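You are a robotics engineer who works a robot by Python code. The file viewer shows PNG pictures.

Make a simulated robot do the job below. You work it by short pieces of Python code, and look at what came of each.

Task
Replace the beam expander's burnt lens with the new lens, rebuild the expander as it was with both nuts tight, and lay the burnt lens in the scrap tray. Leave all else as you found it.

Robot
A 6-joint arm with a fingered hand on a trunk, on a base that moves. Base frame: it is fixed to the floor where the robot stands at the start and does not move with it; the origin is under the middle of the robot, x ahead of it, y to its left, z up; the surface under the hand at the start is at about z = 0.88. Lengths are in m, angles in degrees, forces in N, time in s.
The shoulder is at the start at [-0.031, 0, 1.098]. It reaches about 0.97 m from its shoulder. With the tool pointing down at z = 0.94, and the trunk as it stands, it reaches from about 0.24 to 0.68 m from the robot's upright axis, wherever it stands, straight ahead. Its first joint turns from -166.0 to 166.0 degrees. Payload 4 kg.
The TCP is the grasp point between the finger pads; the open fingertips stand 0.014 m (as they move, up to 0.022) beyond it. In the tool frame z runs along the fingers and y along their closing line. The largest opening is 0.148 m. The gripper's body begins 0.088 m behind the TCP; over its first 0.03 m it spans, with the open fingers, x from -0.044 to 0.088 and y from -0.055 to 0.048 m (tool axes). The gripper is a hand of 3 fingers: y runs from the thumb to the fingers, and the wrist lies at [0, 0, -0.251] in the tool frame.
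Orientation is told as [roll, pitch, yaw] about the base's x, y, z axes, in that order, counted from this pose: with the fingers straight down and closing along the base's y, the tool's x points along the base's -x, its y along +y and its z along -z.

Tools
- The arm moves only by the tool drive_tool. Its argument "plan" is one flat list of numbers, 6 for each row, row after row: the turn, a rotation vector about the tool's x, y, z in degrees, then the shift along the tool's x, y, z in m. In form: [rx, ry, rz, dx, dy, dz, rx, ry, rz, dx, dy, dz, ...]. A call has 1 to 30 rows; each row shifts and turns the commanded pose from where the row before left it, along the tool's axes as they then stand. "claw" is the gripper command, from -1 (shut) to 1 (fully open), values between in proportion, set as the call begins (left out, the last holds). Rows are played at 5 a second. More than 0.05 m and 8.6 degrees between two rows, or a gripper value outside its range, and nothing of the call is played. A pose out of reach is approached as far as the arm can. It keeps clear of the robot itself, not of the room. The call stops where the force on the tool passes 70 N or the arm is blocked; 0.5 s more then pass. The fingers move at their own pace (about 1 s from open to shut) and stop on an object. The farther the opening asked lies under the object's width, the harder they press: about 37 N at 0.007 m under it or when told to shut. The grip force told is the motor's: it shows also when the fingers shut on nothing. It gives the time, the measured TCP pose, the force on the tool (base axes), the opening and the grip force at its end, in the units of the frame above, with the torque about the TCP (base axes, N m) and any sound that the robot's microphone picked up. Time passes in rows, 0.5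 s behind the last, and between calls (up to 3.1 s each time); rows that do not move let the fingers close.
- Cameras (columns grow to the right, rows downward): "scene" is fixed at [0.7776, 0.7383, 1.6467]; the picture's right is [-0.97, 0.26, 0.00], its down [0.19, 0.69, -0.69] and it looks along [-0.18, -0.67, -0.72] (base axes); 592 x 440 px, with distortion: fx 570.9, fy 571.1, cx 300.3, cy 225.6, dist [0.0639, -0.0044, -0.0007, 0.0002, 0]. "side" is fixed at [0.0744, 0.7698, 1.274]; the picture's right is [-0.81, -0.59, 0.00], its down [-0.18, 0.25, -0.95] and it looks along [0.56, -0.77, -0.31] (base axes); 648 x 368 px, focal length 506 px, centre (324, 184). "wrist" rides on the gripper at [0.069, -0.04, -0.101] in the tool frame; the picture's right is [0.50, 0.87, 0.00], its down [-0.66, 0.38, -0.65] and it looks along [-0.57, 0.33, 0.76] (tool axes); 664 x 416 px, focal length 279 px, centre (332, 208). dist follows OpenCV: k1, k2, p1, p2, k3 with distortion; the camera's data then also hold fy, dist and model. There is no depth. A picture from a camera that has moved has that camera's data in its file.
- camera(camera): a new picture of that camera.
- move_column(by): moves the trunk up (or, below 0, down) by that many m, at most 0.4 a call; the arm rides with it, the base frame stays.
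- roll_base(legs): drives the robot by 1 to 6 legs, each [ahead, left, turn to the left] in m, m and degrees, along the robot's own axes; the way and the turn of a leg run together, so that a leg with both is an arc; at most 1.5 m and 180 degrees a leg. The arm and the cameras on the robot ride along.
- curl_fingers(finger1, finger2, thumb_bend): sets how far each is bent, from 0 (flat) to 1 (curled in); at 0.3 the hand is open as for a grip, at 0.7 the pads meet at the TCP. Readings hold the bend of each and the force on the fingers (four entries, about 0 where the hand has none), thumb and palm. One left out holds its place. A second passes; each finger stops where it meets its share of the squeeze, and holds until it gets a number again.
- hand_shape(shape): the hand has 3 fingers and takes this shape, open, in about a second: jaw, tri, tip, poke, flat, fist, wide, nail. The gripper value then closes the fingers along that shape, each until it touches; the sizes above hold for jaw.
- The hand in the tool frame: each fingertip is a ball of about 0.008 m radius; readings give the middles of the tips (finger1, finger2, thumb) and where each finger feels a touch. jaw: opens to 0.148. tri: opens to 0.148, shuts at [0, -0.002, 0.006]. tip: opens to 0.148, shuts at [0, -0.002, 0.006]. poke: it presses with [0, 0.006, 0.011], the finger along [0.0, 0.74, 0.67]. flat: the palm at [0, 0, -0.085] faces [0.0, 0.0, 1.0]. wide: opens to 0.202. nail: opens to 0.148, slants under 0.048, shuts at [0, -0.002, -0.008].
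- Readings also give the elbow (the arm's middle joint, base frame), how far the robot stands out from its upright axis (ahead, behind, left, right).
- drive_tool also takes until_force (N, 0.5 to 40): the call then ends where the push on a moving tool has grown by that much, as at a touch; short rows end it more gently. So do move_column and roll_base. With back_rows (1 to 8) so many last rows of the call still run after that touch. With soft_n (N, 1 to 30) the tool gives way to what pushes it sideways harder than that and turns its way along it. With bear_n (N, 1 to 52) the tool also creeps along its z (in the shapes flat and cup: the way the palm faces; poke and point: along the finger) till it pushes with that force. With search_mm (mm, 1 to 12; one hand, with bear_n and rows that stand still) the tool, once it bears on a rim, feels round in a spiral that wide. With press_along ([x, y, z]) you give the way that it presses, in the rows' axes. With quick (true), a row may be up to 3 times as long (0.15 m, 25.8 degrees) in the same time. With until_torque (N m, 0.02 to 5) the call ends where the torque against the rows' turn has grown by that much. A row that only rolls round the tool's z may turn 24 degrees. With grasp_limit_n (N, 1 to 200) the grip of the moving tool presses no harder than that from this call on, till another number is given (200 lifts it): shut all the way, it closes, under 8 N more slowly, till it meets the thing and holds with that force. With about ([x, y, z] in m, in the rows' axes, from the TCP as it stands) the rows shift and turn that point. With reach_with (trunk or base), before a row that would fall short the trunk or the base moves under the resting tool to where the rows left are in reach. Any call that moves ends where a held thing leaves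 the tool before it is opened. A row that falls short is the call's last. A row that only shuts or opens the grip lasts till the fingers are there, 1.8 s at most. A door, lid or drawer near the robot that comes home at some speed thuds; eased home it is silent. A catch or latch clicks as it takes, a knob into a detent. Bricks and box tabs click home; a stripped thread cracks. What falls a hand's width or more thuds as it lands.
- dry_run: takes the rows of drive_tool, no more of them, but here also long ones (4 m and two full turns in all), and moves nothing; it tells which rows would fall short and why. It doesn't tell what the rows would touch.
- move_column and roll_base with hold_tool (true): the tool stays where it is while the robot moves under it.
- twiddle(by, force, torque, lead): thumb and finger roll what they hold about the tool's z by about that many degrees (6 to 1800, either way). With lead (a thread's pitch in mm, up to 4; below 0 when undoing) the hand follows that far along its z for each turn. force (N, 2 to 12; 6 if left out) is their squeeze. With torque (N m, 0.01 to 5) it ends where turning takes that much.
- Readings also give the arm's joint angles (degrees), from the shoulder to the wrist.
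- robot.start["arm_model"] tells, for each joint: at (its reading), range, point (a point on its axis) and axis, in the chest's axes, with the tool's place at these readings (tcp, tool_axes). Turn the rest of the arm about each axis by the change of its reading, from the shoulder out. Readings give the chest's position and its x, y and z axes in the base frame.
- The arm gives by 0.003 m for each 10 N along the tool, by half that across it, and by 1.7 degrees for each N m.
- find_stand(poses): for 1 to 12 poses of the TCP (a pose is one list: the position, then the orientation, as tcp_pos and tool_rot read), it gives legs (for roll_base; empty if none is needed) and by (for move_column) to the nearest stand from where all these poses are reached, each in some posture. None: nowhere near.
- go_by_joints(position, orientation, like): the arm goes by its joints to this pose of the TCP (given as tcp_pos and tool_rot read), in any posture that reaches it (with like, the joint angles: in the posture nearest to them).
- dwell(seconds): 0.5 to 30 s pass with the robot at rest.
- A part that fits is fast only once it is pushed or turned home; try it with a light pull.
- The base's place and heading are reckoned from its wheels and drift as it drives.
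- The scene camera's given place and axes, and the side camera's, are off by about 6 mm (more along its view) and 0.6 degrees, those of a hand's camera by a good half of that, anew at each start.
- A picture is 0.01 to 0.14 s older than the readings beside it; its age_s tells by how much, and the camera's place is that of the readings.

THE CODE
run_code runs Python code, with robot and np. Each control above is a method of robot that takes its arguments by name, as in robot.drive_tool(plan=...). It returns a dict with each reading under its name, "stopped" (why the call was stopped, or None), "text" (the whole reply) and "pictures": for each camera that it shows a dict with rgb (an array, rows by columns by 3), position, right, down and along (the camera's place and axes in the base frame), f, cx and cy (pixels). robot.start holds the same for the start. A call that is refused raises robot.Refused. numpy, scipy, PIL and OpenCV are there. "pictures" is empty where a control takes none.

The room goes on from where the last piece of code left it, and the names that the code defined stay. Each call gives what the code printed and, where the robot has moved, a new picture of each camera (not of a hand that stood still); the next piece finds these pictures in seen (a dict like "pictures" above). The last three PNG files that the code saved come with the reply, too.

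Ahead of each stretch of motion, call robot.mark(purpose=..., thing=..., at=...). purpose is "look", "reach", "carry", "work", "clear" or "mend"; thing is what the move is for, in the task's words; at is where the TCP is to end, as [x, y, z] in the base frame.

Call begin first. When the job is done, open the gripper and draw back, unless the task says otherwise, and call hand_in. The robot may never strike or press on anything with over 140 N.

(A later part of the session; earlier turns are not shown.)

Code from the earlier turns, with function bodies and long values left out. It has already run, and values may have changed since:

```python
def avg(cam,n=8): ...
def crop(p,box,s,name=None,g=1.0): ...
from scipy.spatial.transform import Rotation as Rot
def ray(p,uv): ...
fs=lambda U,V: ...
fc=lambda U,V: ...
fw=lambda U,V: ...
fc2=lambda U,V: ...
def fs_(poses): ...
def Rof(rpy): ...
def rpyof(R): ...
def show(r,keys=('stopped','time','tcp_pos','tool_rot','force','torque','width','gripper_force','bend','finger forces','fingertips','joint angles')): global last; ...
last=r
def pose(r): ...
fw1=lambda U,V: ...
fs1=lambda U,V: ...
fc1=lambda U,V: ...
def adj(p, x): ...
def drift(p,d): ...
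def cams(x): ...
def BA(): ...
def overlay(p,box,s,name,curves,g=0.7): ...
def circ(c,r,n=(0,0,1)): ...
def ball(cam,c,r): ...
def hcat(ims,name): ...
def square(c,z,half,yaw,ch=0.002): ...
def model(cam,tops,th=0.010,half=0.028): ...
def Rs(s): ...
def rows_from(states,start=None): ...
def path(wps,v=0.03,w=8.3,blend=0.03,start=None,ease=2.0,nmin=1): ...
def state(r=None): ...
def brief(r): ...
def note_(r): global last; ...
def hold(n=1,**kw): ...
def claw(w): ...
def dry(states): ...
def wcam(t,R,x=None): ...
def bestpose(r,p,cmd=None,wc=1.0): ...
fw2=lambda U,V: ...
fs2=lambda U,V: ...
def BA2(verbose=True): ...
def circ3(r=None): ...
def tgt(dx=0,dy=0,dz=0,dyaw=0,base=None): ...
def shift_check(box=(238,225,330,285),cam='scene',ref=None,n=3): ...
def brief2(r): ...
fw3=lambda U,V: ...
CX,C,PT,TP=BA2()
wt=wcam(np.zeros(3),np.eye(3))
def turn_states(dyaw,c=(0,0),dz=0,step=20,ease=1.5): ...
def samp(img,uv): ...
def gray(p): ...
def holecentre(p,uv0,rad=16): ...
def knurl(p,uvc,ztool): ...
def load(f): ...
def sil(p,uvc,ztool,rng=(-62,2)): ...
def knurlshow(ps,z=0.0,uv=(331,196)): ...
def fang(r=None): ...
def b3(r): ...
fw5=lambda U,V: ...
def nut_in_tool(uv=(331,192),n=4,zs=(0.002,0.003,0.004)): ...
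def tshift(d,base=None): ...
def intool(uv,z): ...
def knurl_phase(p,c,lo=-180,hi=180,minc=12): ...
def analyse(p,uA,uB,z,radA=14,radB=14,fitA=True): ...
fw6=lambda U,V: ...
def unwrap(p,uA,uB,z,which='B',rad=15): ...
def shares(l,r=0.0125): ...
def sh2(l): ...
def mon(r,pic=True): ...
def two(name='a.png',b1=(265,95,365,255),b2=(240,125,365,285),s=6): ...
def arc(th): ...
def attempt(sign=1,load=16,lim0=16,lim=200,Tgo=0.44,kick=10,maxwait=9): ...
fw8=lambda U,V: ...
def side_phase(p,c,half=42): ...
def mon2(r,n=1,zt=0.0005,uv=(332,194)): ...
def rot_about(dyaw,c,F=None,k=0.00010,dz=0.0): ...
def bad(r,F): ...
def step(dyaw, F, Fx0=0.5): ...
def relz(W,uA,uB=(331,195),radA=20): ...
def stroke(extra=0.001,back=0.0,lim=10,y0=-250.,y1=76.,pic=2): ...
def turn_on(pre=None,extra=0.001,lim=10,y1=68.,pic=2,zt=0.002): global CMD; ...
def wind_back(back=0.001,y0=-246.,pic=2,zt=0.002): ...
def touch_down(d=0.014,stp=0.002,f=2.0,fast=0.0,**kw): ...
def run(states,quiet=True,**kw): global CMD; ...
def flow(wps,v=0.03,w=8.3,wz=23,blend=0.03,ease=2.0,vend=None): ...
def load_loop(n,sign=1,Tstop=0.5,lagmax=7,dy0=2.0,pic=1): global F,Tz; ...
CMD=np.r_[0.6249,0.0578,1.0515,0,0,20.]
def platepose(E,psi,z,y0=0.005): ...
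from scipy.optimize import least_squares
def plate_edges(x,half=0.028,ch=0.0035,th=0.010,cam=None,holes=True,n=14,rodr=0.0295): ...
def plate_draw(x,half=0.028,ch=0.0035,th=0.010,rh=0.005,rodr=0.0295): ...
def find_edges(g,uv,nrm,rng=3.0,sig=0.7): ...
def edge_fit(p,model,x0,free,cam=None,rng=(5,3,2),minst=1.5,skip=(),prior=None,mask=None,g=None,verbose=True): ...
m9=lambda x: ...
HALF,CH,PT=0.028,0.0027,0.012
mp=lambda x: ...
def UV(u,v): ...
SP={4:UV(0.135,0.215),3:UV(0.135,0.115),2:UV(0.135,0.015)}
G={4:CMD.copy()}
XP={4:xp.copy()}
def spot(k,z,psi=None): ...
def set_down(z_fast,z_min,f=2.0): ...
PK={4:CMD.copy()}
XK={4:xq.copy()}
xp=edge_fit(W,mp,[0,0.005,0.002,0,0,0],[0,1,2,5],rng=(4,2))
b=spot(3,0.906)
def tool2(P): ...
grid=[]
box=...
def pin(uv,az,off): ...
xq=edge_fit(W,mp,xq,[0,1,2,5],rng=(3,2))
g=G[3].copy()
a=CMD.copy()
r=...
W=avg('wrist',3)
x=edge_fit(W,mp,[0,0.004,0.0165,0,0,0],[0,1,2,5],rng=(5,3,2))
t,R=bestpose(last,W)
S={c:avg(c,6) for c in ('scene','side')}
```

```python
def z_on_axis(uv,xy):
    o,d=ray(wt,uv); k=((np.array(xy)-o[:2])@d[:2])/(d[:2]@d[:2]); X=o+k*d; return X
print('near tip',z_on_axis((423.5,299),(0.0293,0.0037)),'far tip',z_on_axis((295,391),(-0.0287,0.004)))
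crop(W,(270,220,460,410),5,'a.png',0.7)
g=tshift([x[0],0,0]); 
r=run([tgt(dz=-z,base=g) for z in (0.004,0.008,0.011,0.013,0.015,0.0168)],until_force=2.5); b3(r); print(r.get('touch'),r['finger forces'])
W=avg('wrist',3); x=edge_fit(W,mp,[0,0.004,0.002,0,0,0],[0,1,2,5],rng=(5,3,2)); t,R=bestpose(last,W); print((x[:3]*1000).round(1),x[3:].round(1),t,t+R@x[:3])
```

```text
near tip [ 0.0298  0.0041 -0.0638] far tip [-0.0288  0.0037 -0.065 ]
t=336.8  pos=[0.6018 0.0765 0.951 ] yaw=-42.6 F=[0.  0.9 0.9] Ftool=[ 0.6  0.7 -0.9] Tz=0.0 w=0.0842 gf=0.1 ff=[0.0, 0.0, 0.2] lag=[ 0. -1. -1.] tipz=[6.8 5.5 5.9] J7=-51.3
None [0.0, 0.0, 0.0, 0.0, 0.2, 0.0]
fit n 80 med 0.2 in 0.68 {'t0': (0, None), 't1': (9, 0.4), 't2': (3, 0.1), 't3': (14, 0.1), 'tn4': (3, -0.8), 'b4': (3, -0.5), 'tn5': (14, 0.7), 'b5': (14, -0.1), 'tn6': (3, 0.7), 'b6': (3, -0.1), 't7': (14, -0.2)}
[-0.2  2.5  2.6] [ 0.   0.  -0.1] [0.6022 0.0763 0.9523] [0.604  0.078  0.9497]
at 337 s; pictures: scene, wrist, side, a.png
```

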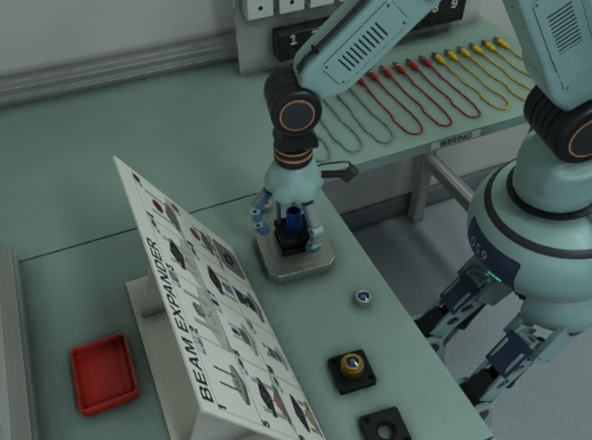

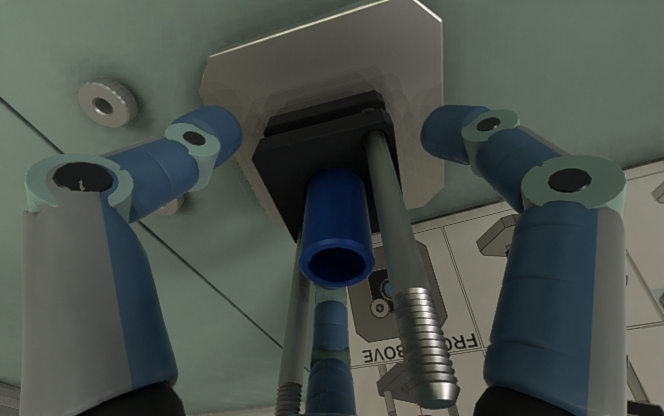

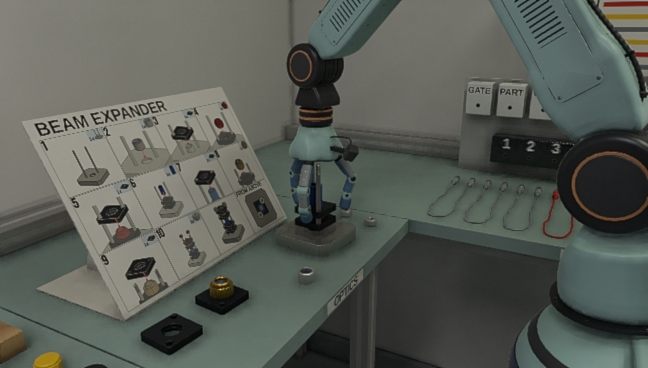

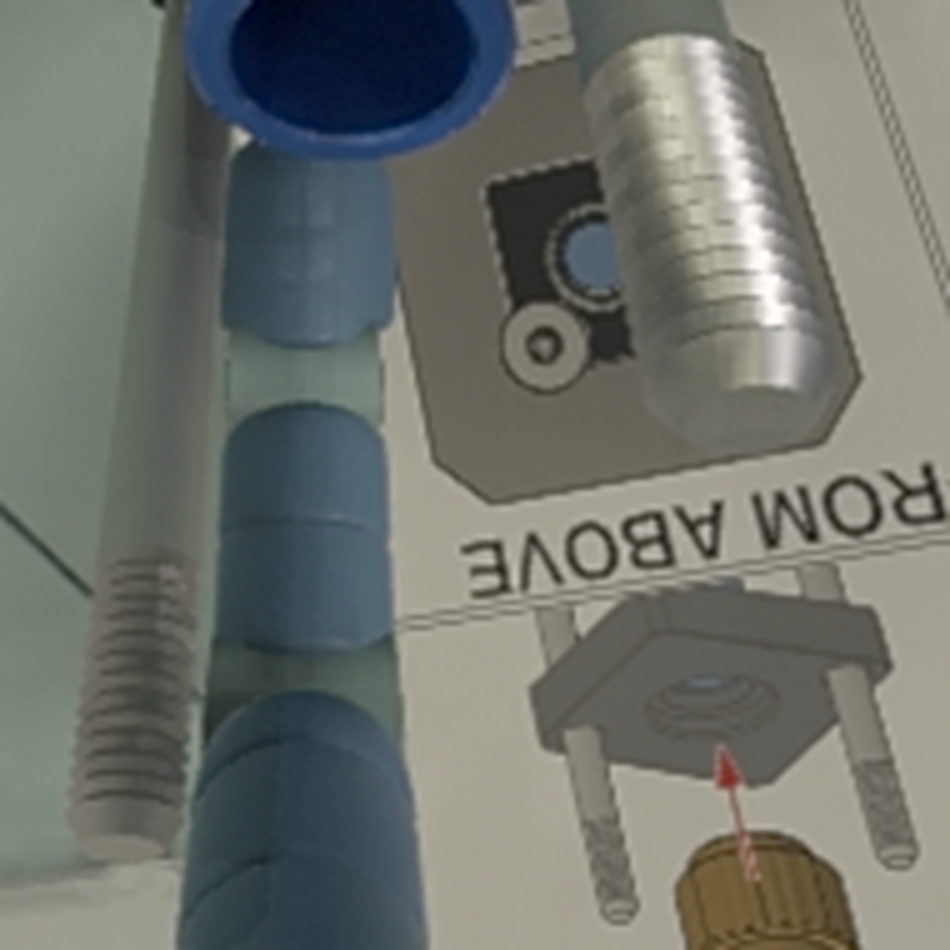

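```python
r=run([tshift([0,-0.0014,0.0007])])
r=hold(3,claw=claw(0.057),grasp_limit_n=9); mon2(r,0); print(r.get('touch'))
W=avg('wrist',3); xp=edge_fit(W,mp,[0,0.004,0.002,0,0,0],[0,1,2,5],rng=(4,2),skip=('t0',)); print((xp[:3]*1000).round(1),xp[3:].round(1))
G[2]=CMD.copy(); XP[2]=xp.copy()
robot.mark(purpose="carry",thing="second plate with the blue tube",at=[float(SP[2][0]),float(SP[2][1]),0.895])
if np.abs(last['force']).max()<3:
    r=run([tgt(dz=z) for z in np.r_[0.003,np.arange(0.008,0.1081,0.005)]],until_force=5); mon2(r,0); b3(r)
    W=avg('wrist',3); xq=edge_fit(W,mp,xp,[0,1,2,3,4,5],rng=(3,2),skip=('t0',)); print((xq[:3]*1000).round(1),xq[3:].round(1))
S={c:avg(c,6) for c in ('scene','side')}
hcat([crop(S['side'],(275,120,360,240),8,None,0.55),crop(S['scene'],(255,145,340,265),8,None,0.55)],'b.png')
```

```text
t=338.4  yaw=-42.6 T=-0.04 F=[ 0.3 -0.3 -0.1] f=[6. 6. 7.] w=65.4 gf=9.0 lag=[ 1. -1.  0.] r=[39.5 39.7 39.5] z=[4.7 4.8 4.9]
[[0.0299, 0.0158, 0.0052], [-0.0293, 0.0147, 0.0052], [-0.0001, -0.0352, 0.0052]]
fit n 78 med 0.38 in 0.72 {'t1': (7, -0.7), 't2': (3, 0.0), 't3': (14, -0.0), 'tn4': (3, 1.0), 'b4': (3, 0.6), 'tn5': (14, 0.4), 'b5': (14, -0.4), 'tn6': (3, -0.6), 'b6': (3, 0.1), 't7': (14, 0.4)}
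[0.4 4.5 0.4] [ 0.   0.  -0.4]
t=343.3  yaw=-42.6 T=-0.03 F=[ 0.3 -1.   1.6] f=[6. 5. 8.] w=65.0 gf=8.8 lag=[-2.  0. -0.] r=[38.  37.4 40.6] z=[5.2 4.4 5.6]
t=343.3  pos=[0.6027 0.075  1.0586] yaw=-42.6 F=[-0.9 -0.6 -1.6] Ftool=[ 0.3 -1.   1.6] Tz=0.03 w=0.065 gf=8.8 ff=[5.9, 5.3, 7.8] lag=[-2.  0. -0.] tipz=[5.2 4.4 5.6] J7=-51.3
fit n 81 med 0.13 in 0.81 {'t1': (11, 0.0), 't2': (3, 0.1), 't3': (14, -0.1), 'tn4': (3, 1.4), 'b4': (3, 2.0), 'tn5': (13, 0.0), 'b5': (14, -0.2), 'tn6': (3, 0.3), 'b6': (3, 0.0), 't7': (14, 0.0)}
[0.3 3.5 1.3] [ 0.2 -0.2 -0.4]
at 343 s; pictures: scene, wrist, side, b.png
```

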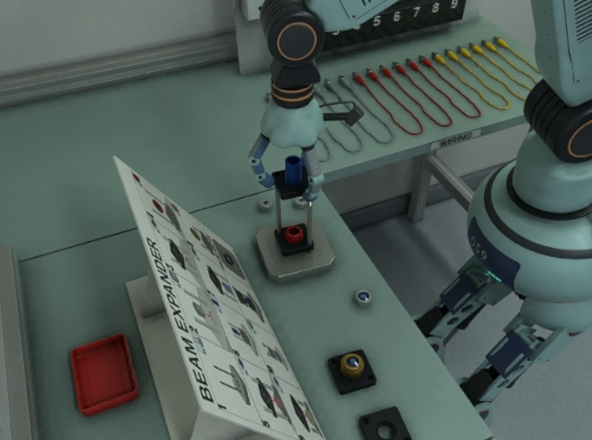

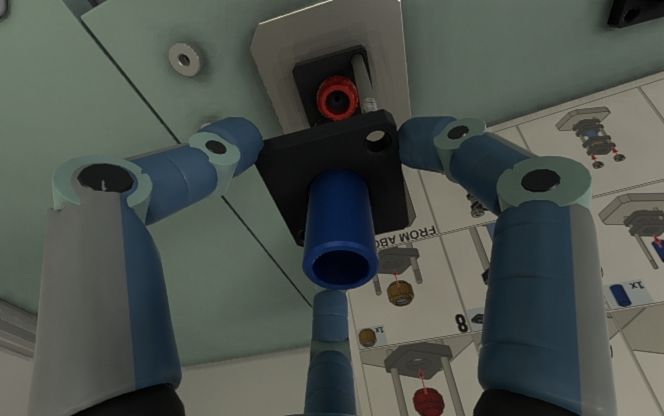

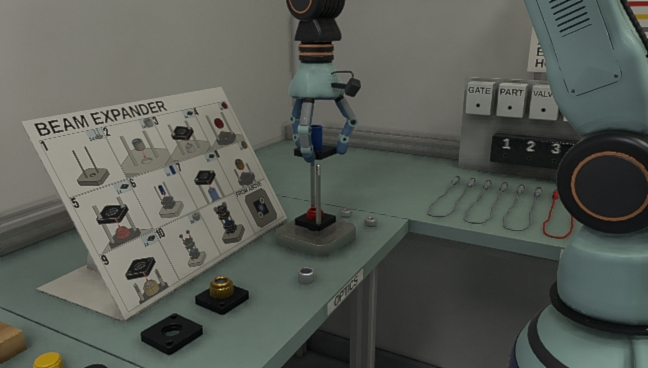

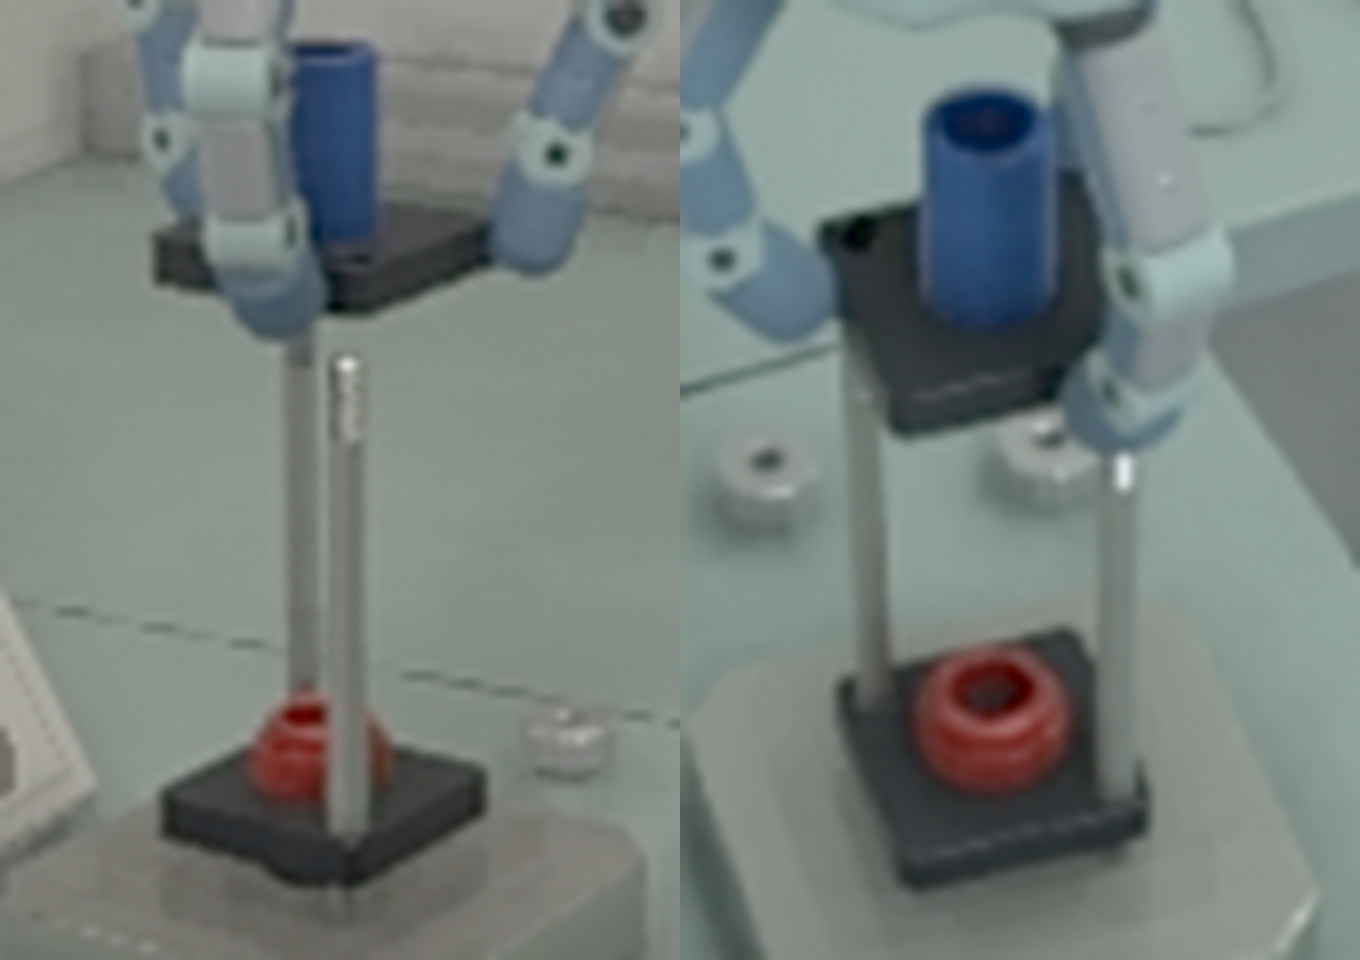

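```python
am=robot.start['arm_model']; print(am)
print(robot.start['chest position'],robot.start['chest axes'])
S1b=S; Wred=W
crop(W,(280,30,400,140),8,'a.png',0.55)
```

```text
{'at': [18.13, -7.69, 0.0, 112.87, 3.0, 66.39, -109.13], 'range': [[-164.0, 164.0], [-84.0, 118.0], [0.0, 0.0], [2.0, 147.0], [-164.0, 164.0], [-115.0, 115.0], [-172.0, 172.0]], 'point': [[0.03, 0.0, -0.1675], [0.03, 0.0, 0.0], [0.0157, 0.0047, 0.1113], [0.0182, 0.0039, 0.3761], [0.1291, -0.0325, 0.3838], [0.3447, -0.1031, 0.3223], [0.3555, -0.1031, 0.2531]], 'axis': [[0.0, 0.0, -1.0], [0.3112, 0.9503, 0.0], [0.0, 0.0, 0.0], [0.3112, 0.9503, 0.0], [0.9171, -0.3004, -0.262], [0.3239, 0.9448, 0.0505], [0.1544, -0.0001, -0.988]], 'slides': [False, False, False, False, False, False, False], 'tcp': [0.3834, -0.1031, 0.0746], 'tool_axes': [[-0.988, 0.0001, -0.1544], [0.0001, 1.0, 0.0], [0.1544, -0.0001, -0.988]]}
[-0.0604, -0.0002, 1.1028] [[0.988, 0.0, -0.1541], [0.0, 1.0, 0.0], [0.1541, 0.0, 0.988]]
at 343 s; pictures: a.png
```

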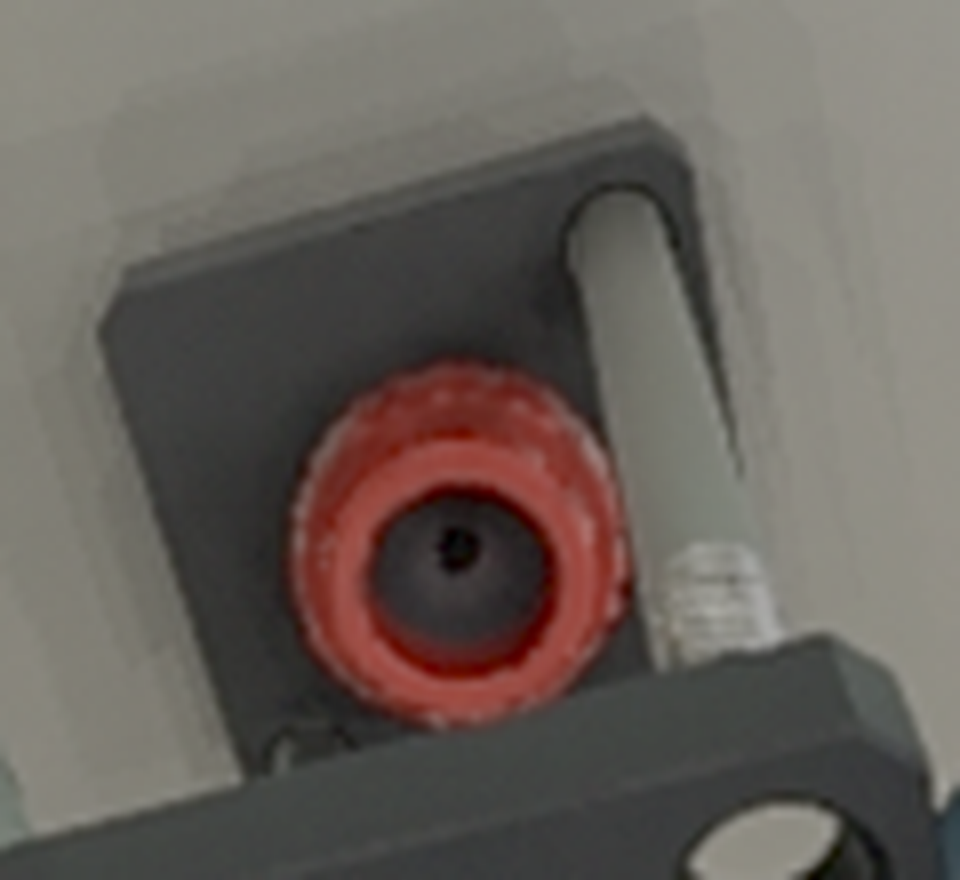

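```python
AT=np.array(am['at']); PT_=np.array(am['point']); AX=np.array(am['axis']); RNG=np.array(am['range'])
def fk(q,r=None):
    r=r or last; Rc=np.array(r['chest axes']).T; pc=np.array(r['chest position']); Rr=np.eye(3); p=np.zeros(3); pts=[]
    for i in range(7):
        pts.append(pc+Rc@(Rr@PT_[i]+p))
        if i==2: continue
        Ri=Rot.from_rotvec(AX[i]/np.linalg.norm(AX[i])*np.radians(q[i]-AT[i])).as_matrix()
        p=Rr@(PT_[i]-Ri@PT_[i])+p; Rr=Rr@Ri
    return pc+Rc@(Rr@np.array(am['tcp'])+p), Rc@Rr@np.array(am['tool_axes']).T, np.array(pts)
p_,R_,pts=fk(last['joint angles']); print(p_,last['tcp_pos'],rpyof(R_),last['tool_rot']); print(pts.round(3))
def ik(p,R,q0):
    idx=[0,1,3,4,5,6]
    def res(v):
        q=np.zeros(7); q[idx]=v; a,b,_=fk(q); return np.r_[(a-p)*1000,np.degrees(Rot.from_matrix(b.T@R).as_rotvec())*3]
    s=least_squares(res,np.array(q0,float)[idx]); q=np.zeros(7); q[idx]=s.x; return q,np.linalg.norm(s.fun)
def leanR(alpha,dirn,az):
    """tool leans by alpha toward base direction dirn; the tool azimuth az is the low side"""
    yaw=dirn-180+az; Rv=Rof([0,0,yaw]); ax=np.array([-np.sin(np.radians(dirn)),np.cos(np.radians(dirn)),0])
    return Rot.from_rotvec(ax*np.radians(alpha)).as_matrix()@Rv
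def track(p,alpha,dirn,az,q0=None):
    q=np.array(last['joint angles'],float); yaw=(dirn-180+az+270)%360-270; q[6]=-95-yaw
    for a in np.linspace(0,alpha,12): q,e=ik(p,leanR(a,dirn,az),q)
    return q,e
for az in (90,210,-30):
    for dirn in (92.4,117,137,157,182.4,272.4,297):
        out=[]
        for z in (0.925,1.055):
            q,e=track(np.array([0.604,0.078,z]),56,dirn,az); out.append(str(q[[0,1,3,4,5,6]].round(0))+('' if e<1 else ' X'))
        print(az,dirn,*out)
```

```text
[0.6021 0.0734 1.0572] [0.6027, 0.075, 1.0586] [ -0.2251   0.0496 -42.6671] [-0.2, 0.0, -42.6]
[[0.107 0.088 0.932]
 [0.132 0.092 1.098]
 [0.167 0.094 1.205]
 [0.283 0.095 1.443]
 [0.398 0.088 1.422]
 [0.603 0.074 1.308]
 [0.603 0.074 1.238]]
90 92.4 [-14.  36. 104. -57.  72. -30.] [-15.  22. 102. -54.  82. -43.]
90 117 [-16.  28. 122. -80.  60. -25.] [-16.  12. 120. -70.  65. -45.]
90 137 [ -13.   24.  135. -107.   53.  -15.] [-14.   3. 133. -88.  51. -44.]
90 157 [  -5.   21.  145. -141.   52.   -5.] [  -5.   -4.  143. -118.   35.  -35.]
90 182.4 [ 13.  20. 149. 171.  54.   3.] [ 15.  -6. 146. 161.  26.  14.]
90 272.4 [33. 39. 98. 53. 79. 29.] [35. 26. 96. 51. 89. 41.]
90 297 [28. 47. 80. 38. 93. 27.] [ 29.  36.  78.  39. 104.  35.]
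210 92.4 [-14.  36. 104. -57.  72. 210.] [-15.  22. 102. -54.  82. 197.]
210 117 [-16.  28. 122. -80.  60. 215.] [-16.  12. 120. -70.  65. 195.]
210 137 [ -13.   24.  135. -107.   53.  225.] [-14.   3. 133. -88.  51. 196.]
210 157 [  -5.   21.  145. -141.   52.  235.] [  -5.   -4.  143. -118.   35.  205.]
210 182.4 [  13.   20.  149.  171.   54. -117.] [  15.   -6.  146.  161.   26. -106.]
210 272.4 [ 33.  39.  98.  53.  79. -91.] [ 35.  26.  96.  51.  89. -79.]
210 297 [ 28.  47.  80.  38.  93. -93.] [ 29.  36.  78.  39. 104. -85.]
-30 92.4 [-14.  36. 104. -57.  72.  90.] [-15.  22. 102. -54.  82.  77.]
-30 117 [-16.  28. 122. -80.  60.  95.] [-16.  12. 120. -70.  65.  75.]
-30 137 [ -13.   24.  135. -107.   53.  105.] [-14.   3. 133. -88.  51.  76.]
-30 157 [  -5.   21.  145. -141.   52.  115.] [  -5.   -4.  143. -118.   35.   85.]
-30 182.4 [  13.   20.  149.  171.   54. -237.] [  15.   -6.  146.  161.   26. -226.]
-30 272.4 [  33.   39.   98.   53.   79. -211.] [  35.   26.   96.   51.   89. -199.]
-30 297 [  28.   47.   80.   38.   93. -213.] [  29.   36.   78.   39.  104. -205.]
at 343 s; pictures: none, as the robot has not moved
```

```python
XP[2]=xq.copy()
a=CMD.copy(); b=spot(2,0.906)
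r=run(flow([a+[0,0.008,0.010,0,0,0],np.r_[b[0],b[1]-0.005,1.055,b[3:]],np.r_[b[:2],0.95,b[3:]],b],v=0.024,blend=[0.01,0.06,0.02],ease=3.5)); b3(r)
r=touch_down(0.018); b3(r); print(r.get('touch'))
W=avg('wrist',3); xq=edge_fit(W,mp,xq,[0,1,2,3,4,5],rng=(3,2),skip=('t0',)); print((xq[:3]*1000).round(1),xq[3:].round(1), bestpose(last,W)[0])
```

```text
t=346.7  pos=[0.5969 0.2322 0.9048] yaw=-42.6 F=[ 0.8 -0.8 -1.3] Ftool=[-1.1 -0.   1.3] Tz=0.0 w=0.065 gf=9.2 ff=[6.0, 5.6, 8.3] lag=[-2.  2. -0.] tipz=[5.2 5.  5.6] J7=-28.8
resynced [  0.597    0.2324   0.8948   0.       0.     -42.2462]
t=348.6 stopped in row 7: the force on the tool changed by as much as was asked; the commanded pose now lies on the row's line, as far along as the tool got pos=[0.5981 0.2323 0.8948] yaw=-42.6 F=[-0.3  0.4  0. ] Ftool=[ 0.5  0.1 -0. ] Tz=0.0 w=0.0643 gf=9.3 ff=[5.9, 6.0, 8.5] lag=[-2.  2. -0.] tipz=[5.2 6.3 5.6] J7=-28.9
[[0.0294, 0.0144, 0.0049], [-0.03, 0.0154, 0.007], [-0.0003, -0.036, 0.0057]]
fit n 79 med 0.14 in 0.86 {'t1': (9, -1.0), 't2': (3, 0.5), 't3': (14, -0.1), 'tn4': (3, 1.5), 'b4': (2, 0.7), 'tn5': (14, -0.0), 'b5': (14, -0.1), 'tn6': (3, 0.5), 'b6': (3, -0.2), 't7': (14, -0.0)}
[-0.3  3.4  1.6] [ 0.8 -0.2  0.3] [0.5978 0.2324 0.8957]
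at 349 s; pictures: scene, wrist, side
```

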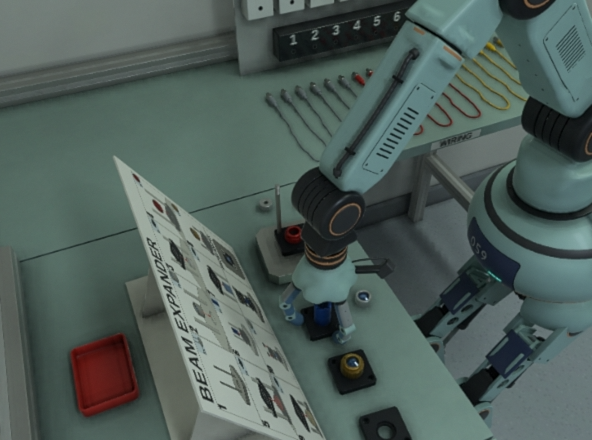

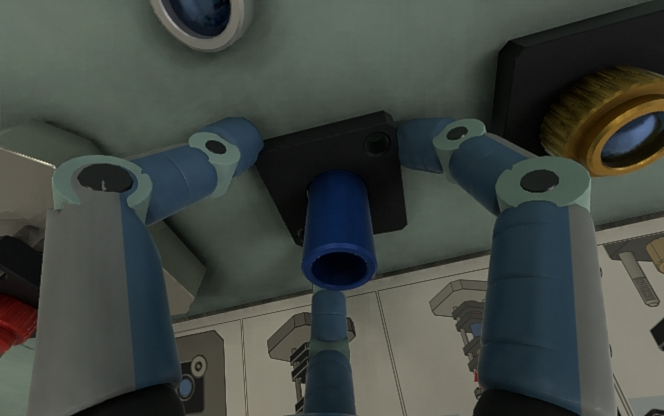

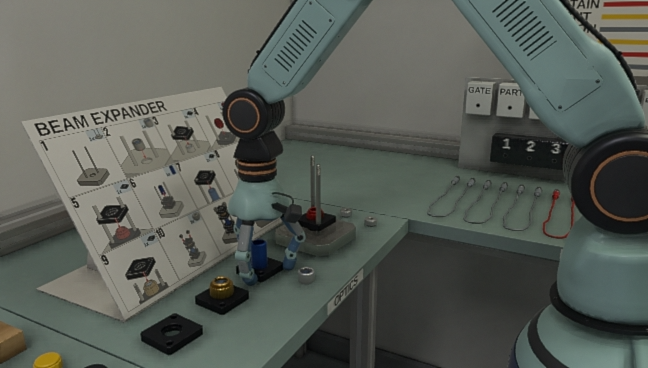

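```python
_w=np.array([0,20,35,50,64,88,148.]); _d=np.array([[19,-13.8],[28,-14.7],[34.8,-14.9],[40.5,-15.6],[46.3,-16],[54.4,-16.6],[76,-17]]); _m=np.array([[42,-38.8],[48.5,-40.3],[53.4,-41.7],[57.4,-43.4],[61,-45.2],[64.8,-47.6],[74,-55]])
def seg(a,b,n): return a+(b-a)*np.linspace(0,1,n)[:,None]
def hand_pts(rs):
    out={}
    for nm,az,r_ in zip(('f1','f2','th'),(30,150,-90),rs):
        w=2*(r_*1000-8); e=np.array([np.cos(np.radians(az)),np.sin(np.radians(az)),0]); ez=np.array([0,0,1.])
        J=[(35,-88),[np.interp(w,_w,_m[:,k]) for k in (0,1)],[np.interp(w,_w,_d[:,k]) for k in (0,1)],(r_*1000,6)]
        J=[(e*a+ez*b)/1000 for a,b in J]
        out[nm]=(np.vstack([seg(J[0],J[1],14),seg(J[1],J[2],10),seg(J[2],J[3],8)]),np.r_[np.full(14,0.0105),np.linspace(0.0105,0.0095,10),np.linspace(0.0095,0.0082,8)])
    g=np.array([[x,y,z] for x in np.linspace(-.044,.044,23) for y in np.linspace(-.048,.048,25) for z in np.linspace(-.136,-.085,7) if abs(x)>.043 or abs(y)>.047 or z>-.086])
    out['palm']=(g,np.zeros(len(g)))
    out['cam']=(seg(np.array([0.035,-0.02,-0.108]),np.array([0.076,-0.044,-0.108]),5),np.array([.007,.007,.007,.007,.021]))
    out['wrist']=(seg(np.array([0,0,-0.15]),np.array([0,0,-0.251]),6),np.array([.035,.035,.035,.04,.045,.055]))
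    return out
def d_cyl(P,c,r,z0,z1):
    a=np.hypot(P[:,0]-c[0],P[:,1]-c[1])-r; b=np.maximum(z0-P[:,2],P[:,2]-z1); return np.hypot(np.maximum(a,0),np.maximum(b,0))+np.minimum(np.maximum(a,b),0)
def d_box(P,c,h,yaw,z0,z1):
    cs,sn=np.cos(np.radians(yaw)),np.sin(np.radians(yaw)); x=(P[:,0]-c[0])*cs+(P[:,1]-c[1])*sn; y=-(P[:,0]-c[0])*sn+(P[:,1]-c[1])*cs
    q=np.stack([np.abs(x)-h,np.abs(y)-h,np.maximum(z0-P[:,2],P[:,2]-z1)],1); return np.linalg.norm(np.maximum(q,0),axis=1)+np.minimum(q.max(1),0)
def d_board(P):
    o=np.array([0.712,0.046,0.882]); a=np.array([-0.06,0.374,0]); L=np.linalg.norm(a); a/=L; b=np.array([0.142,0.022,0.262]); b-=a*(a@b); H=np.linalg.norm(b); b/=H; n=np.cross(a,b)
    Q=P-o; return np.sqrt((Q@n)**2+np.maximum(0,np.maximum(-(Q@a)-0.01,Q@a-L-0.03))**2+np.maximum(0,Q@b-H)**2)
E=np.array([0.6042,0.0781]); ang=137.4; TZ=0.881; NL=np.array([0.5218,0.2097])
def rods(): d=0.029*np.array([np.cos(np.radians(ang)),np.sin(np.radians(ang))]); return E-d,E+d
ENV={'rodA':lambda P:d_cyl(P,rods()[0],0.004,0.9,1.034),'rodB':lambda P:d_cyl(P,rods()[1],0.004,0.9,1.034),'base':lambda P:d_box(P,E,0.058,ang-45,TZ,0.904),
 'table':lambda P:np.where((P[:,0]-0.468)*0.988+(P[:,1]-0.2)*0.151>-0.01,P[:,2]-TZ,1),'board':d_board,'newlens':lambda P:d_cyl(P,NL,0.0123,TZ,0.898),
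 'p1':lambda P:d_box(P,E,0.028,ang-45,0.914,0.926),'red':lambda P:d_cyl(P,E,0.0165,0.926,0.943),
 'p2':lambda P:d_box(P,SP[2],0.028,2.4,TZ,TZ+0.012),'blue':lambda P:d_cyl(P,SP[2],0.0125,TZ,TZ+0.054),'p3':lambda P:d_box(P,SP[3],0.028,2.4,TZ,TZ+0.012),'gold':lambda P:d_cyl(P,SP[3],0.0165,TZ,TZ+0.036),'p4':lambda P:d_box(P,SP[4],0.028,2.4,TZ,TZ+0.012)}
def clearance(states,rs,skip=(),top=6,show=True):
    H=hand_pts(rs); best={}
    for i,s in enumerate(states):
        R=Rs(s)
        for nm,(P,rad) in H.items():
            Q=s[:3]+P@R.T
            for en,fn in ENV.items():
                if en in skip: continue
                d=(fn(Q)-rad).min()
                if d<best.get((nm,en),(9,0))[0]: best[(nm,en)]=(d,i)
    L=sorted(best.items(),key=lambda kv:kv[1][0])[:top]
    if show: print([(k[0]+'-'+k[1],round(v[0]*1000,1),v[1]) for k,v in L])
    return L[0][1][0]
def lean_state(P,Pt,alpha,dirn):
    s=np.r_[0,0,0,-alpha,0,dirn-90.]; s[:3]=np.array(P)-Rs(s)@np.array(Pt); return s
def joints_along(states):
    q=np.array(last['joint angles'],float); Q=[]
    for s in states: q,e=ik(s[:3],Rs(s),q); Q.append(q)
    Q=np.array(Q)[:,[0,1,3,4,5,6]]; print('min',Q.min(0).round(0),'max',Q.max(0).round(0),'step',np.abs(np.diff(Q,axis=0)).max(0).round(0),'err',round(e,2)); return Q
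AL=54.; PP=np.array([0,0.0203,0.006]); D1=ang-45; e1=np.array([np.cos(np.radians(D1)),np.sin(np.radians(D1)),0])
P1=np.r_[E,0.9222]; g1=lean_state(P1,PP,AL,D1); pre=lean_state(P1+e1*0.062+[0,0,0.045],PP,AL,D1); print(g1,pre)
a=CMD.copy()
st=flow([a+[0,0,0.075,0,0,0],np.r_[0.599,0.20,1.0,-28,0,-17],pre],blend=[0.02,0.02]); print(len(st))
clearance(st[3:],[0.053]*3); joints_along(st)
clearance(list(seg(pre,g1,12)),[0.053]*3); clearance([g1+[0,0,z,0,0,0] for z in np.arange(0,0.13,0.01)],[0.0406,0.0406,0.03],skip=('p1',))
dry(st+[g1,g1+[0,0,0.125,0,0,0]])
```

```text
[  0.6045   0.071    0.9421 -54.       0.       2.4   ] [  0.6019   0.133    0.9871 -54.       0.       2.4   ]
12
[('th-rodB', np.float64(7.2), 7), ('th-rodA', np.float64(32.2), 8), ('f1-blue', np.float64(36.4), 0), ('f1-rodB', np.float64(39.6), 8), ('f2-blue', np.float64(43.6), 0), ('f1-p1', np.float64(47.0), 8)]
min [-20.  19.  91. -50.  40. -39.] max [ -8.  30. 107.  -2.  80. -29.] step [2. 3. 5. 7. 9. 2.] err 0.0
[('f1-base', np.float64(5.0), 11), ('f2-base', np.float64(5.0), 11), ('th-rodB', np.float64(6.0), 11), ('th-rodA', np.float64(6.7), 11), ('palm-rodB', np.float64(9.0), 11), ('f1-p1', np.float64(9.7), 9)]
[('th-rodB', np.float64(6.0), 0), ('f1-rodB', np.float64(6.2), 0), ('th-rodA', np.float64(7.3), 0), ('palm-rodB', np.float64(9.0), 0), ('f1-base', np.float64(10.0), 0), ('f2-base', np.float64(10.0), 0)]
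every row is in reach
fingertips at the last pose, as now bent (base frame): [[0.57, 0.077, 1.051], [0.638, 0.078, 1.05], [0.605, 0.042, 1.098]]
at 349 s; pictures: scene, wrist, side
```

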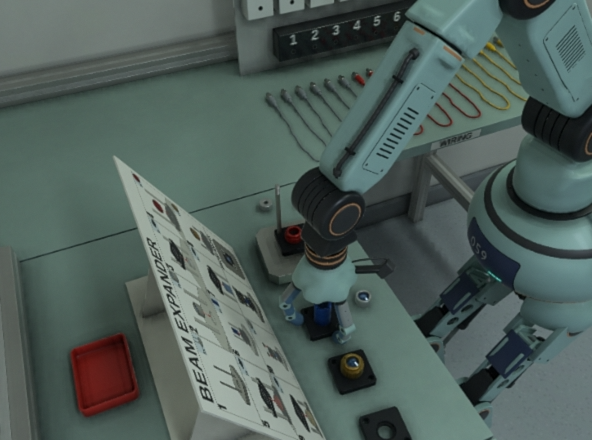

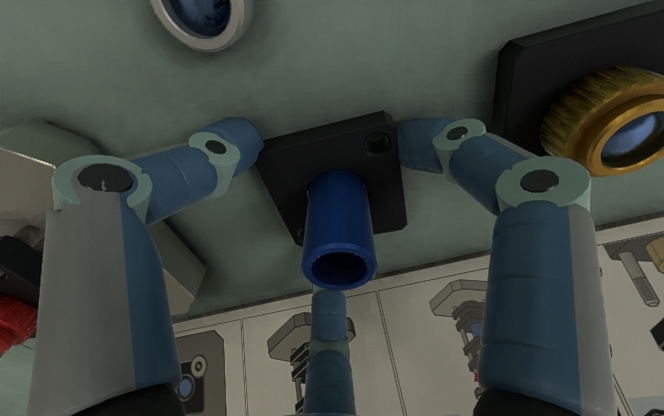

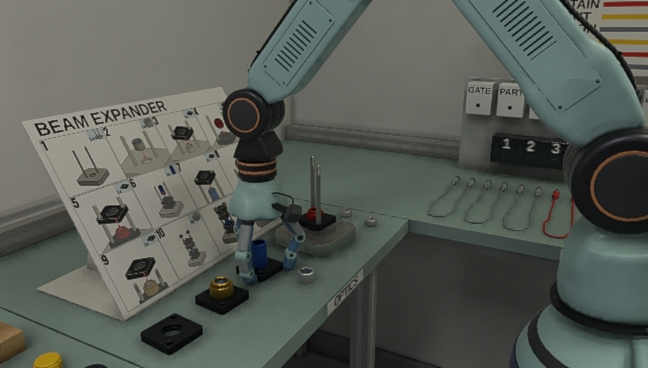

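```python
def pw_R(x): return Rot.from_euler('xy',[x[3],x[4]],degrees=True).as_matrix()@Rot.from_euler('z',x[5]-45,degrees=True).as_matrix()
def plate_w(x,cam,n=14):
    R=pw_R(x); c=np.array(x[:3]); V=square((0,0),0,HALF,0,CH)[:8]; out=[]
    for k in range(8):
        a,b=V[k],V[(k+1)%8]; m=n if k%2 else 3; u=np.linspace(0.12 if k%2 else 0.25,0.88 if k%2 else 0.75,m)[:,None]; P=a+(b-a)*u
        nrm=R@((a+b)/2); vis=nrm@(cam['position']-(c+nrm))>0
        out.append((('t' if not vis else 'tn')+str(k),c+P@R.T))
        if vis: out.append(('b'+str(k),c+(P-[0,0,PT])@R.T))
    return out
def plate_w_draw(x,cam):
    R=pw_R(x); c=np.array(x[:3]); sq=square((0,0),0,HALF,0,CH); d=R@np.array([0.7071,0.7071,0])*0.029
    return [(cam,c+sq@R.T,'lime'),(cam,c+(sq-[0,0,PT])@R.T,'yellow'),(cam,circ(c+d,0.005,R[:,2]),'red'),(cam,circ(c-d,0.005,R[:,2]),'red')]
def rod_draw(cam,Ec=None,an=None,col='magenta'):
    Ec=E if Ec is None else Ec; an=ang if an is None else an; d=0.029*np.array([np.cos(np.radians(an)),np.sin(np.radians(an))]); out=[]
    for c in (Ec-d,Ec+d):
        v=c-cam['position'][:2]; n=np.array([-v[1],v[0]])/np.linalg.norm(v)*0.004
        for sg in (1,-1): out.append((cam,seg(np.r_[c+sg*n,0.904],np.r_[c+sg*n,1.032],20),col))
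        out.append((cam,circ(np.r_[c,1.034],0.0025),col))
    return out
PK[2]=CMD.copy()
robot.mark(purpose="clear",thing="second plate with the blue tube",at=[float(CMD[0]),float(CMD[1]),0.97])
r=hold(1,claw=claw(0.086))
W=avg('wrist',2); xq=edge_fit(W,mp,xq,[0,1,2,5],rng=(3,2),skip=('t0',)); print((xq[:3]*1000).round(1),xq[3:].round(1)); XK[2]=xq.copy()
robot.mark(purpose="reach",thing="first plate with the red cell",at=[float(v) for v in g1[:3]])
pre=lean_state(P1+e1*0.078+[0,0,0.045],PP,AL,D1); a=CMD.copy(); CMD[2]+=0.001
st=flow([a+[0,0,0.075,0,0,0],np.r_[0.599,0.205,1.0,-30,0,-15],pre],blend=[0.02,0.02],ease=2.5); clearance(st[3:],[0.051]*3)
r=run(st); b3(r); print(r['tool_rot'],r['joint angles'])
W=avg('wrist',4); t,R=bestpose(last,W,CMD); cam=wcam(t,R)
overlay(W,(130,0,560,330),2.8,'a.png',plate_w_draw([*E,0.926,0,0,ang],cam)+rod_draw(cam),0.5)
```

```text
fit n 69 med 0.11 in 0.87 {'t1': (12, -1.0), 't2': (3, 0.2), 't3': (14, 0.1), 'tn4': (3, 0.0), 'b4': (3, -0.7), 'tn5': (0, None), 'b5': (14, -0.0), 'tn6': (3, -0.1), 'b6': (3, -0.1), 't7': (14, 0.1)}
[0.2 3.1 4. ] [ 0.8 -0.2  0.2]
[('th-rodB', np.float64(13.6), 9), ('f1-blue', np.float64(35.1), 0), ('f2-blue', np.float64(40.3), 0), ('th-rodA', np.float64(48.0), 9), ('th-blue', np.float64(52.0), 0), ('f1-rodB', np.float64(52.8), 9)]
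t=352.8  pos=[0.6012 0.1501 0.9857] yaw=1.9 F=[ 0.  -0.5  0.4] Ftool=[ 0.  -0.6  0.2] Tz=-0.01 w=0.0863 gf=0.0 ff=[0.0, 0.0, 0.1] lag=[ 0. -0.  1.] tipz=[5.5 6.2 6.7] J7=-36.1
[-54.3, 0.1, 1.9] [-21.1, 31.5, 0.0, 97.6, -49.3, 81.6, -36.1]
at 353 s; pictures: scene, wrist, side, a.png
```

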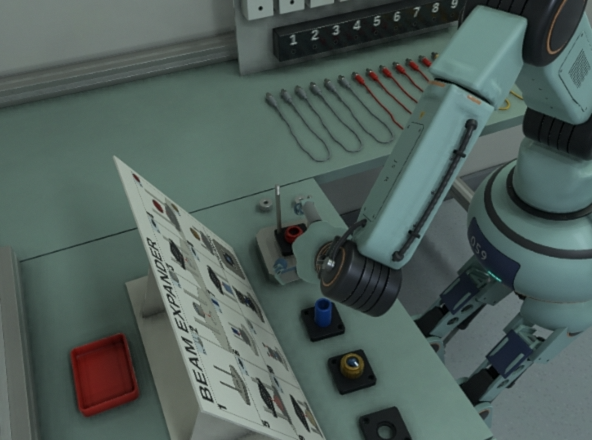

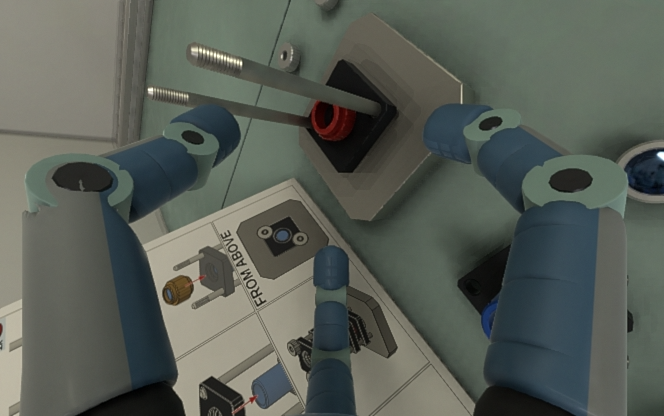

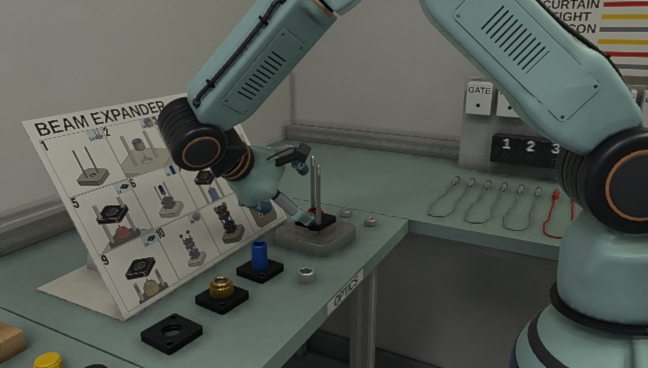

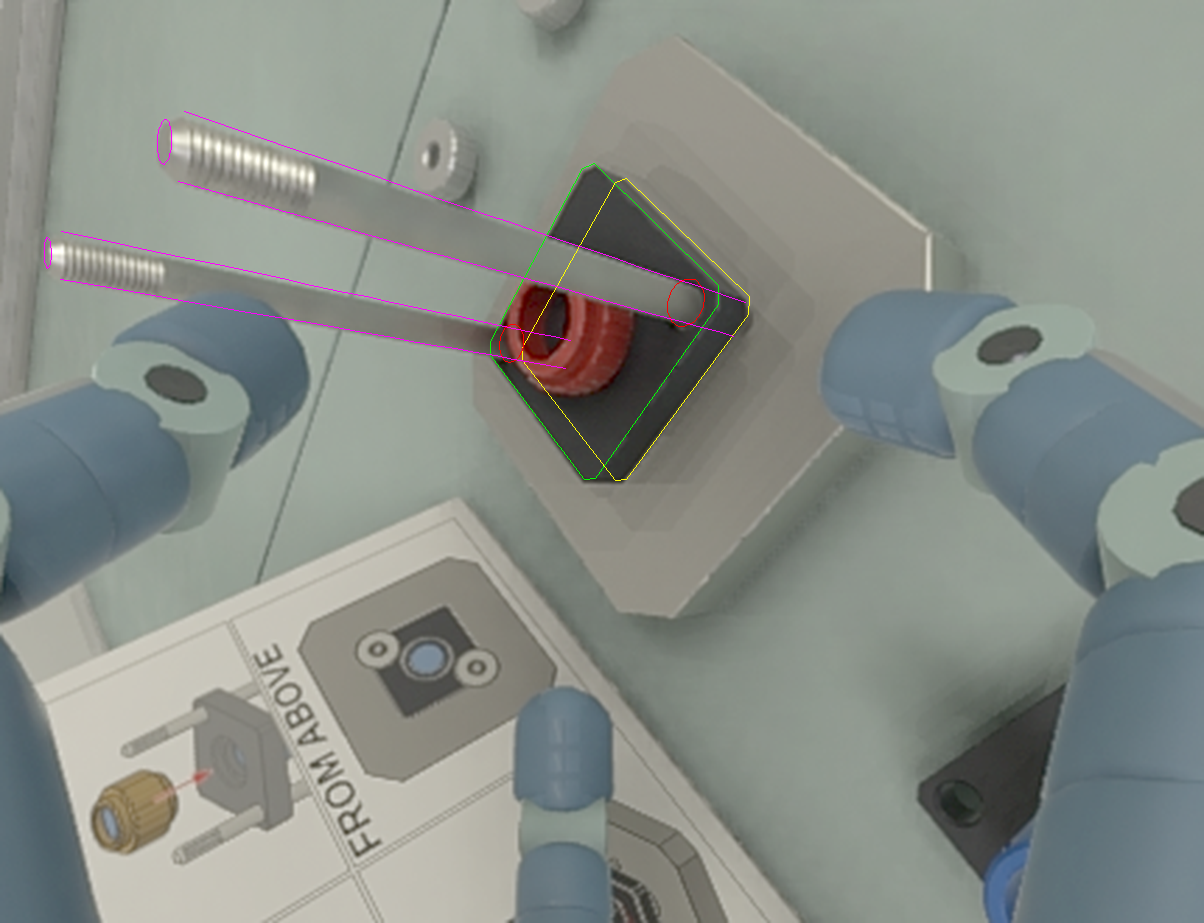

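```python
st=flow([g1+np.r_[e1*0.012+[0,0,0.014],0,0,0],g1+[0,0,0.004,0,0,0]],v=0.014,blend=0.008); clearance(st,[0.051]*3)
r=run(st); b3(r); print(r['tool_rot'])
W=avg('wrist',4); t,R=bestpose(last,W,CMD); cam=wcam(t,R)
x=edge_fit(W,lambda x:plate_w(x,cam),[*E,0.926,0,0,ang],[0,1,2,5],cam=cam,rng=(4,3,2)); print(x.round(4)); print('pinch point',t+R@PP, 'plate in tool',R.T@(x[:3]-t))
overlay(W,(200,50,500,320),4,'a.png',plate_w_draw(x,cam)+rod_draw(cam),0.5)
```

```text
[('th-rodB', np.float64(6.0), 7), ('th-rodA', np.float64(6.7), 7), ('f1-p1', np.float64(8.0), 7), ('f2-p1', np.float64(8.0), 6), ('palm-rodB', np.float64(9.0), 7), ('f1-base', np.float64(9.8), 7)]
t=354.8  pos=[0.6027 0.0684 0.9474] yaw=1.9 F=[-0.1 -0.4 -0.6] Ftool=[0.1 0.3 0.7] Tz=-0.01 w=0.0863 gf=0.1 ff=[0.0, 0.1, 0.0] lag=[ 0. -0.  1.] tipz=[5.5 6.2 6.7] J7=-33.5
[-54.3, 0.1, 1.9]
fit n 94 med 0.19 in 0.82 {'tn0': (3, -1.3), 'b0': (3, -0.9), 'tn1': (14, 0.3), 'b1': (14, -0.2), 't2': (3, 0.4), 't3': (14, 0.1), 't4': (3, 1.1), 't5': (9, -0.1), 't6': (3, -0.2), 'tn7': (14, 0.1), 'b7': (14, 0.1)}
[  0.6051   0.0777   0.9258   0.       0.     137.0077]
pinch point [0.6037 0.0773 0.9273] plate in tool [-0.0014  0.0218  0.0067]
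at 355 s; pictures: scene, wrist, side, a.png
```

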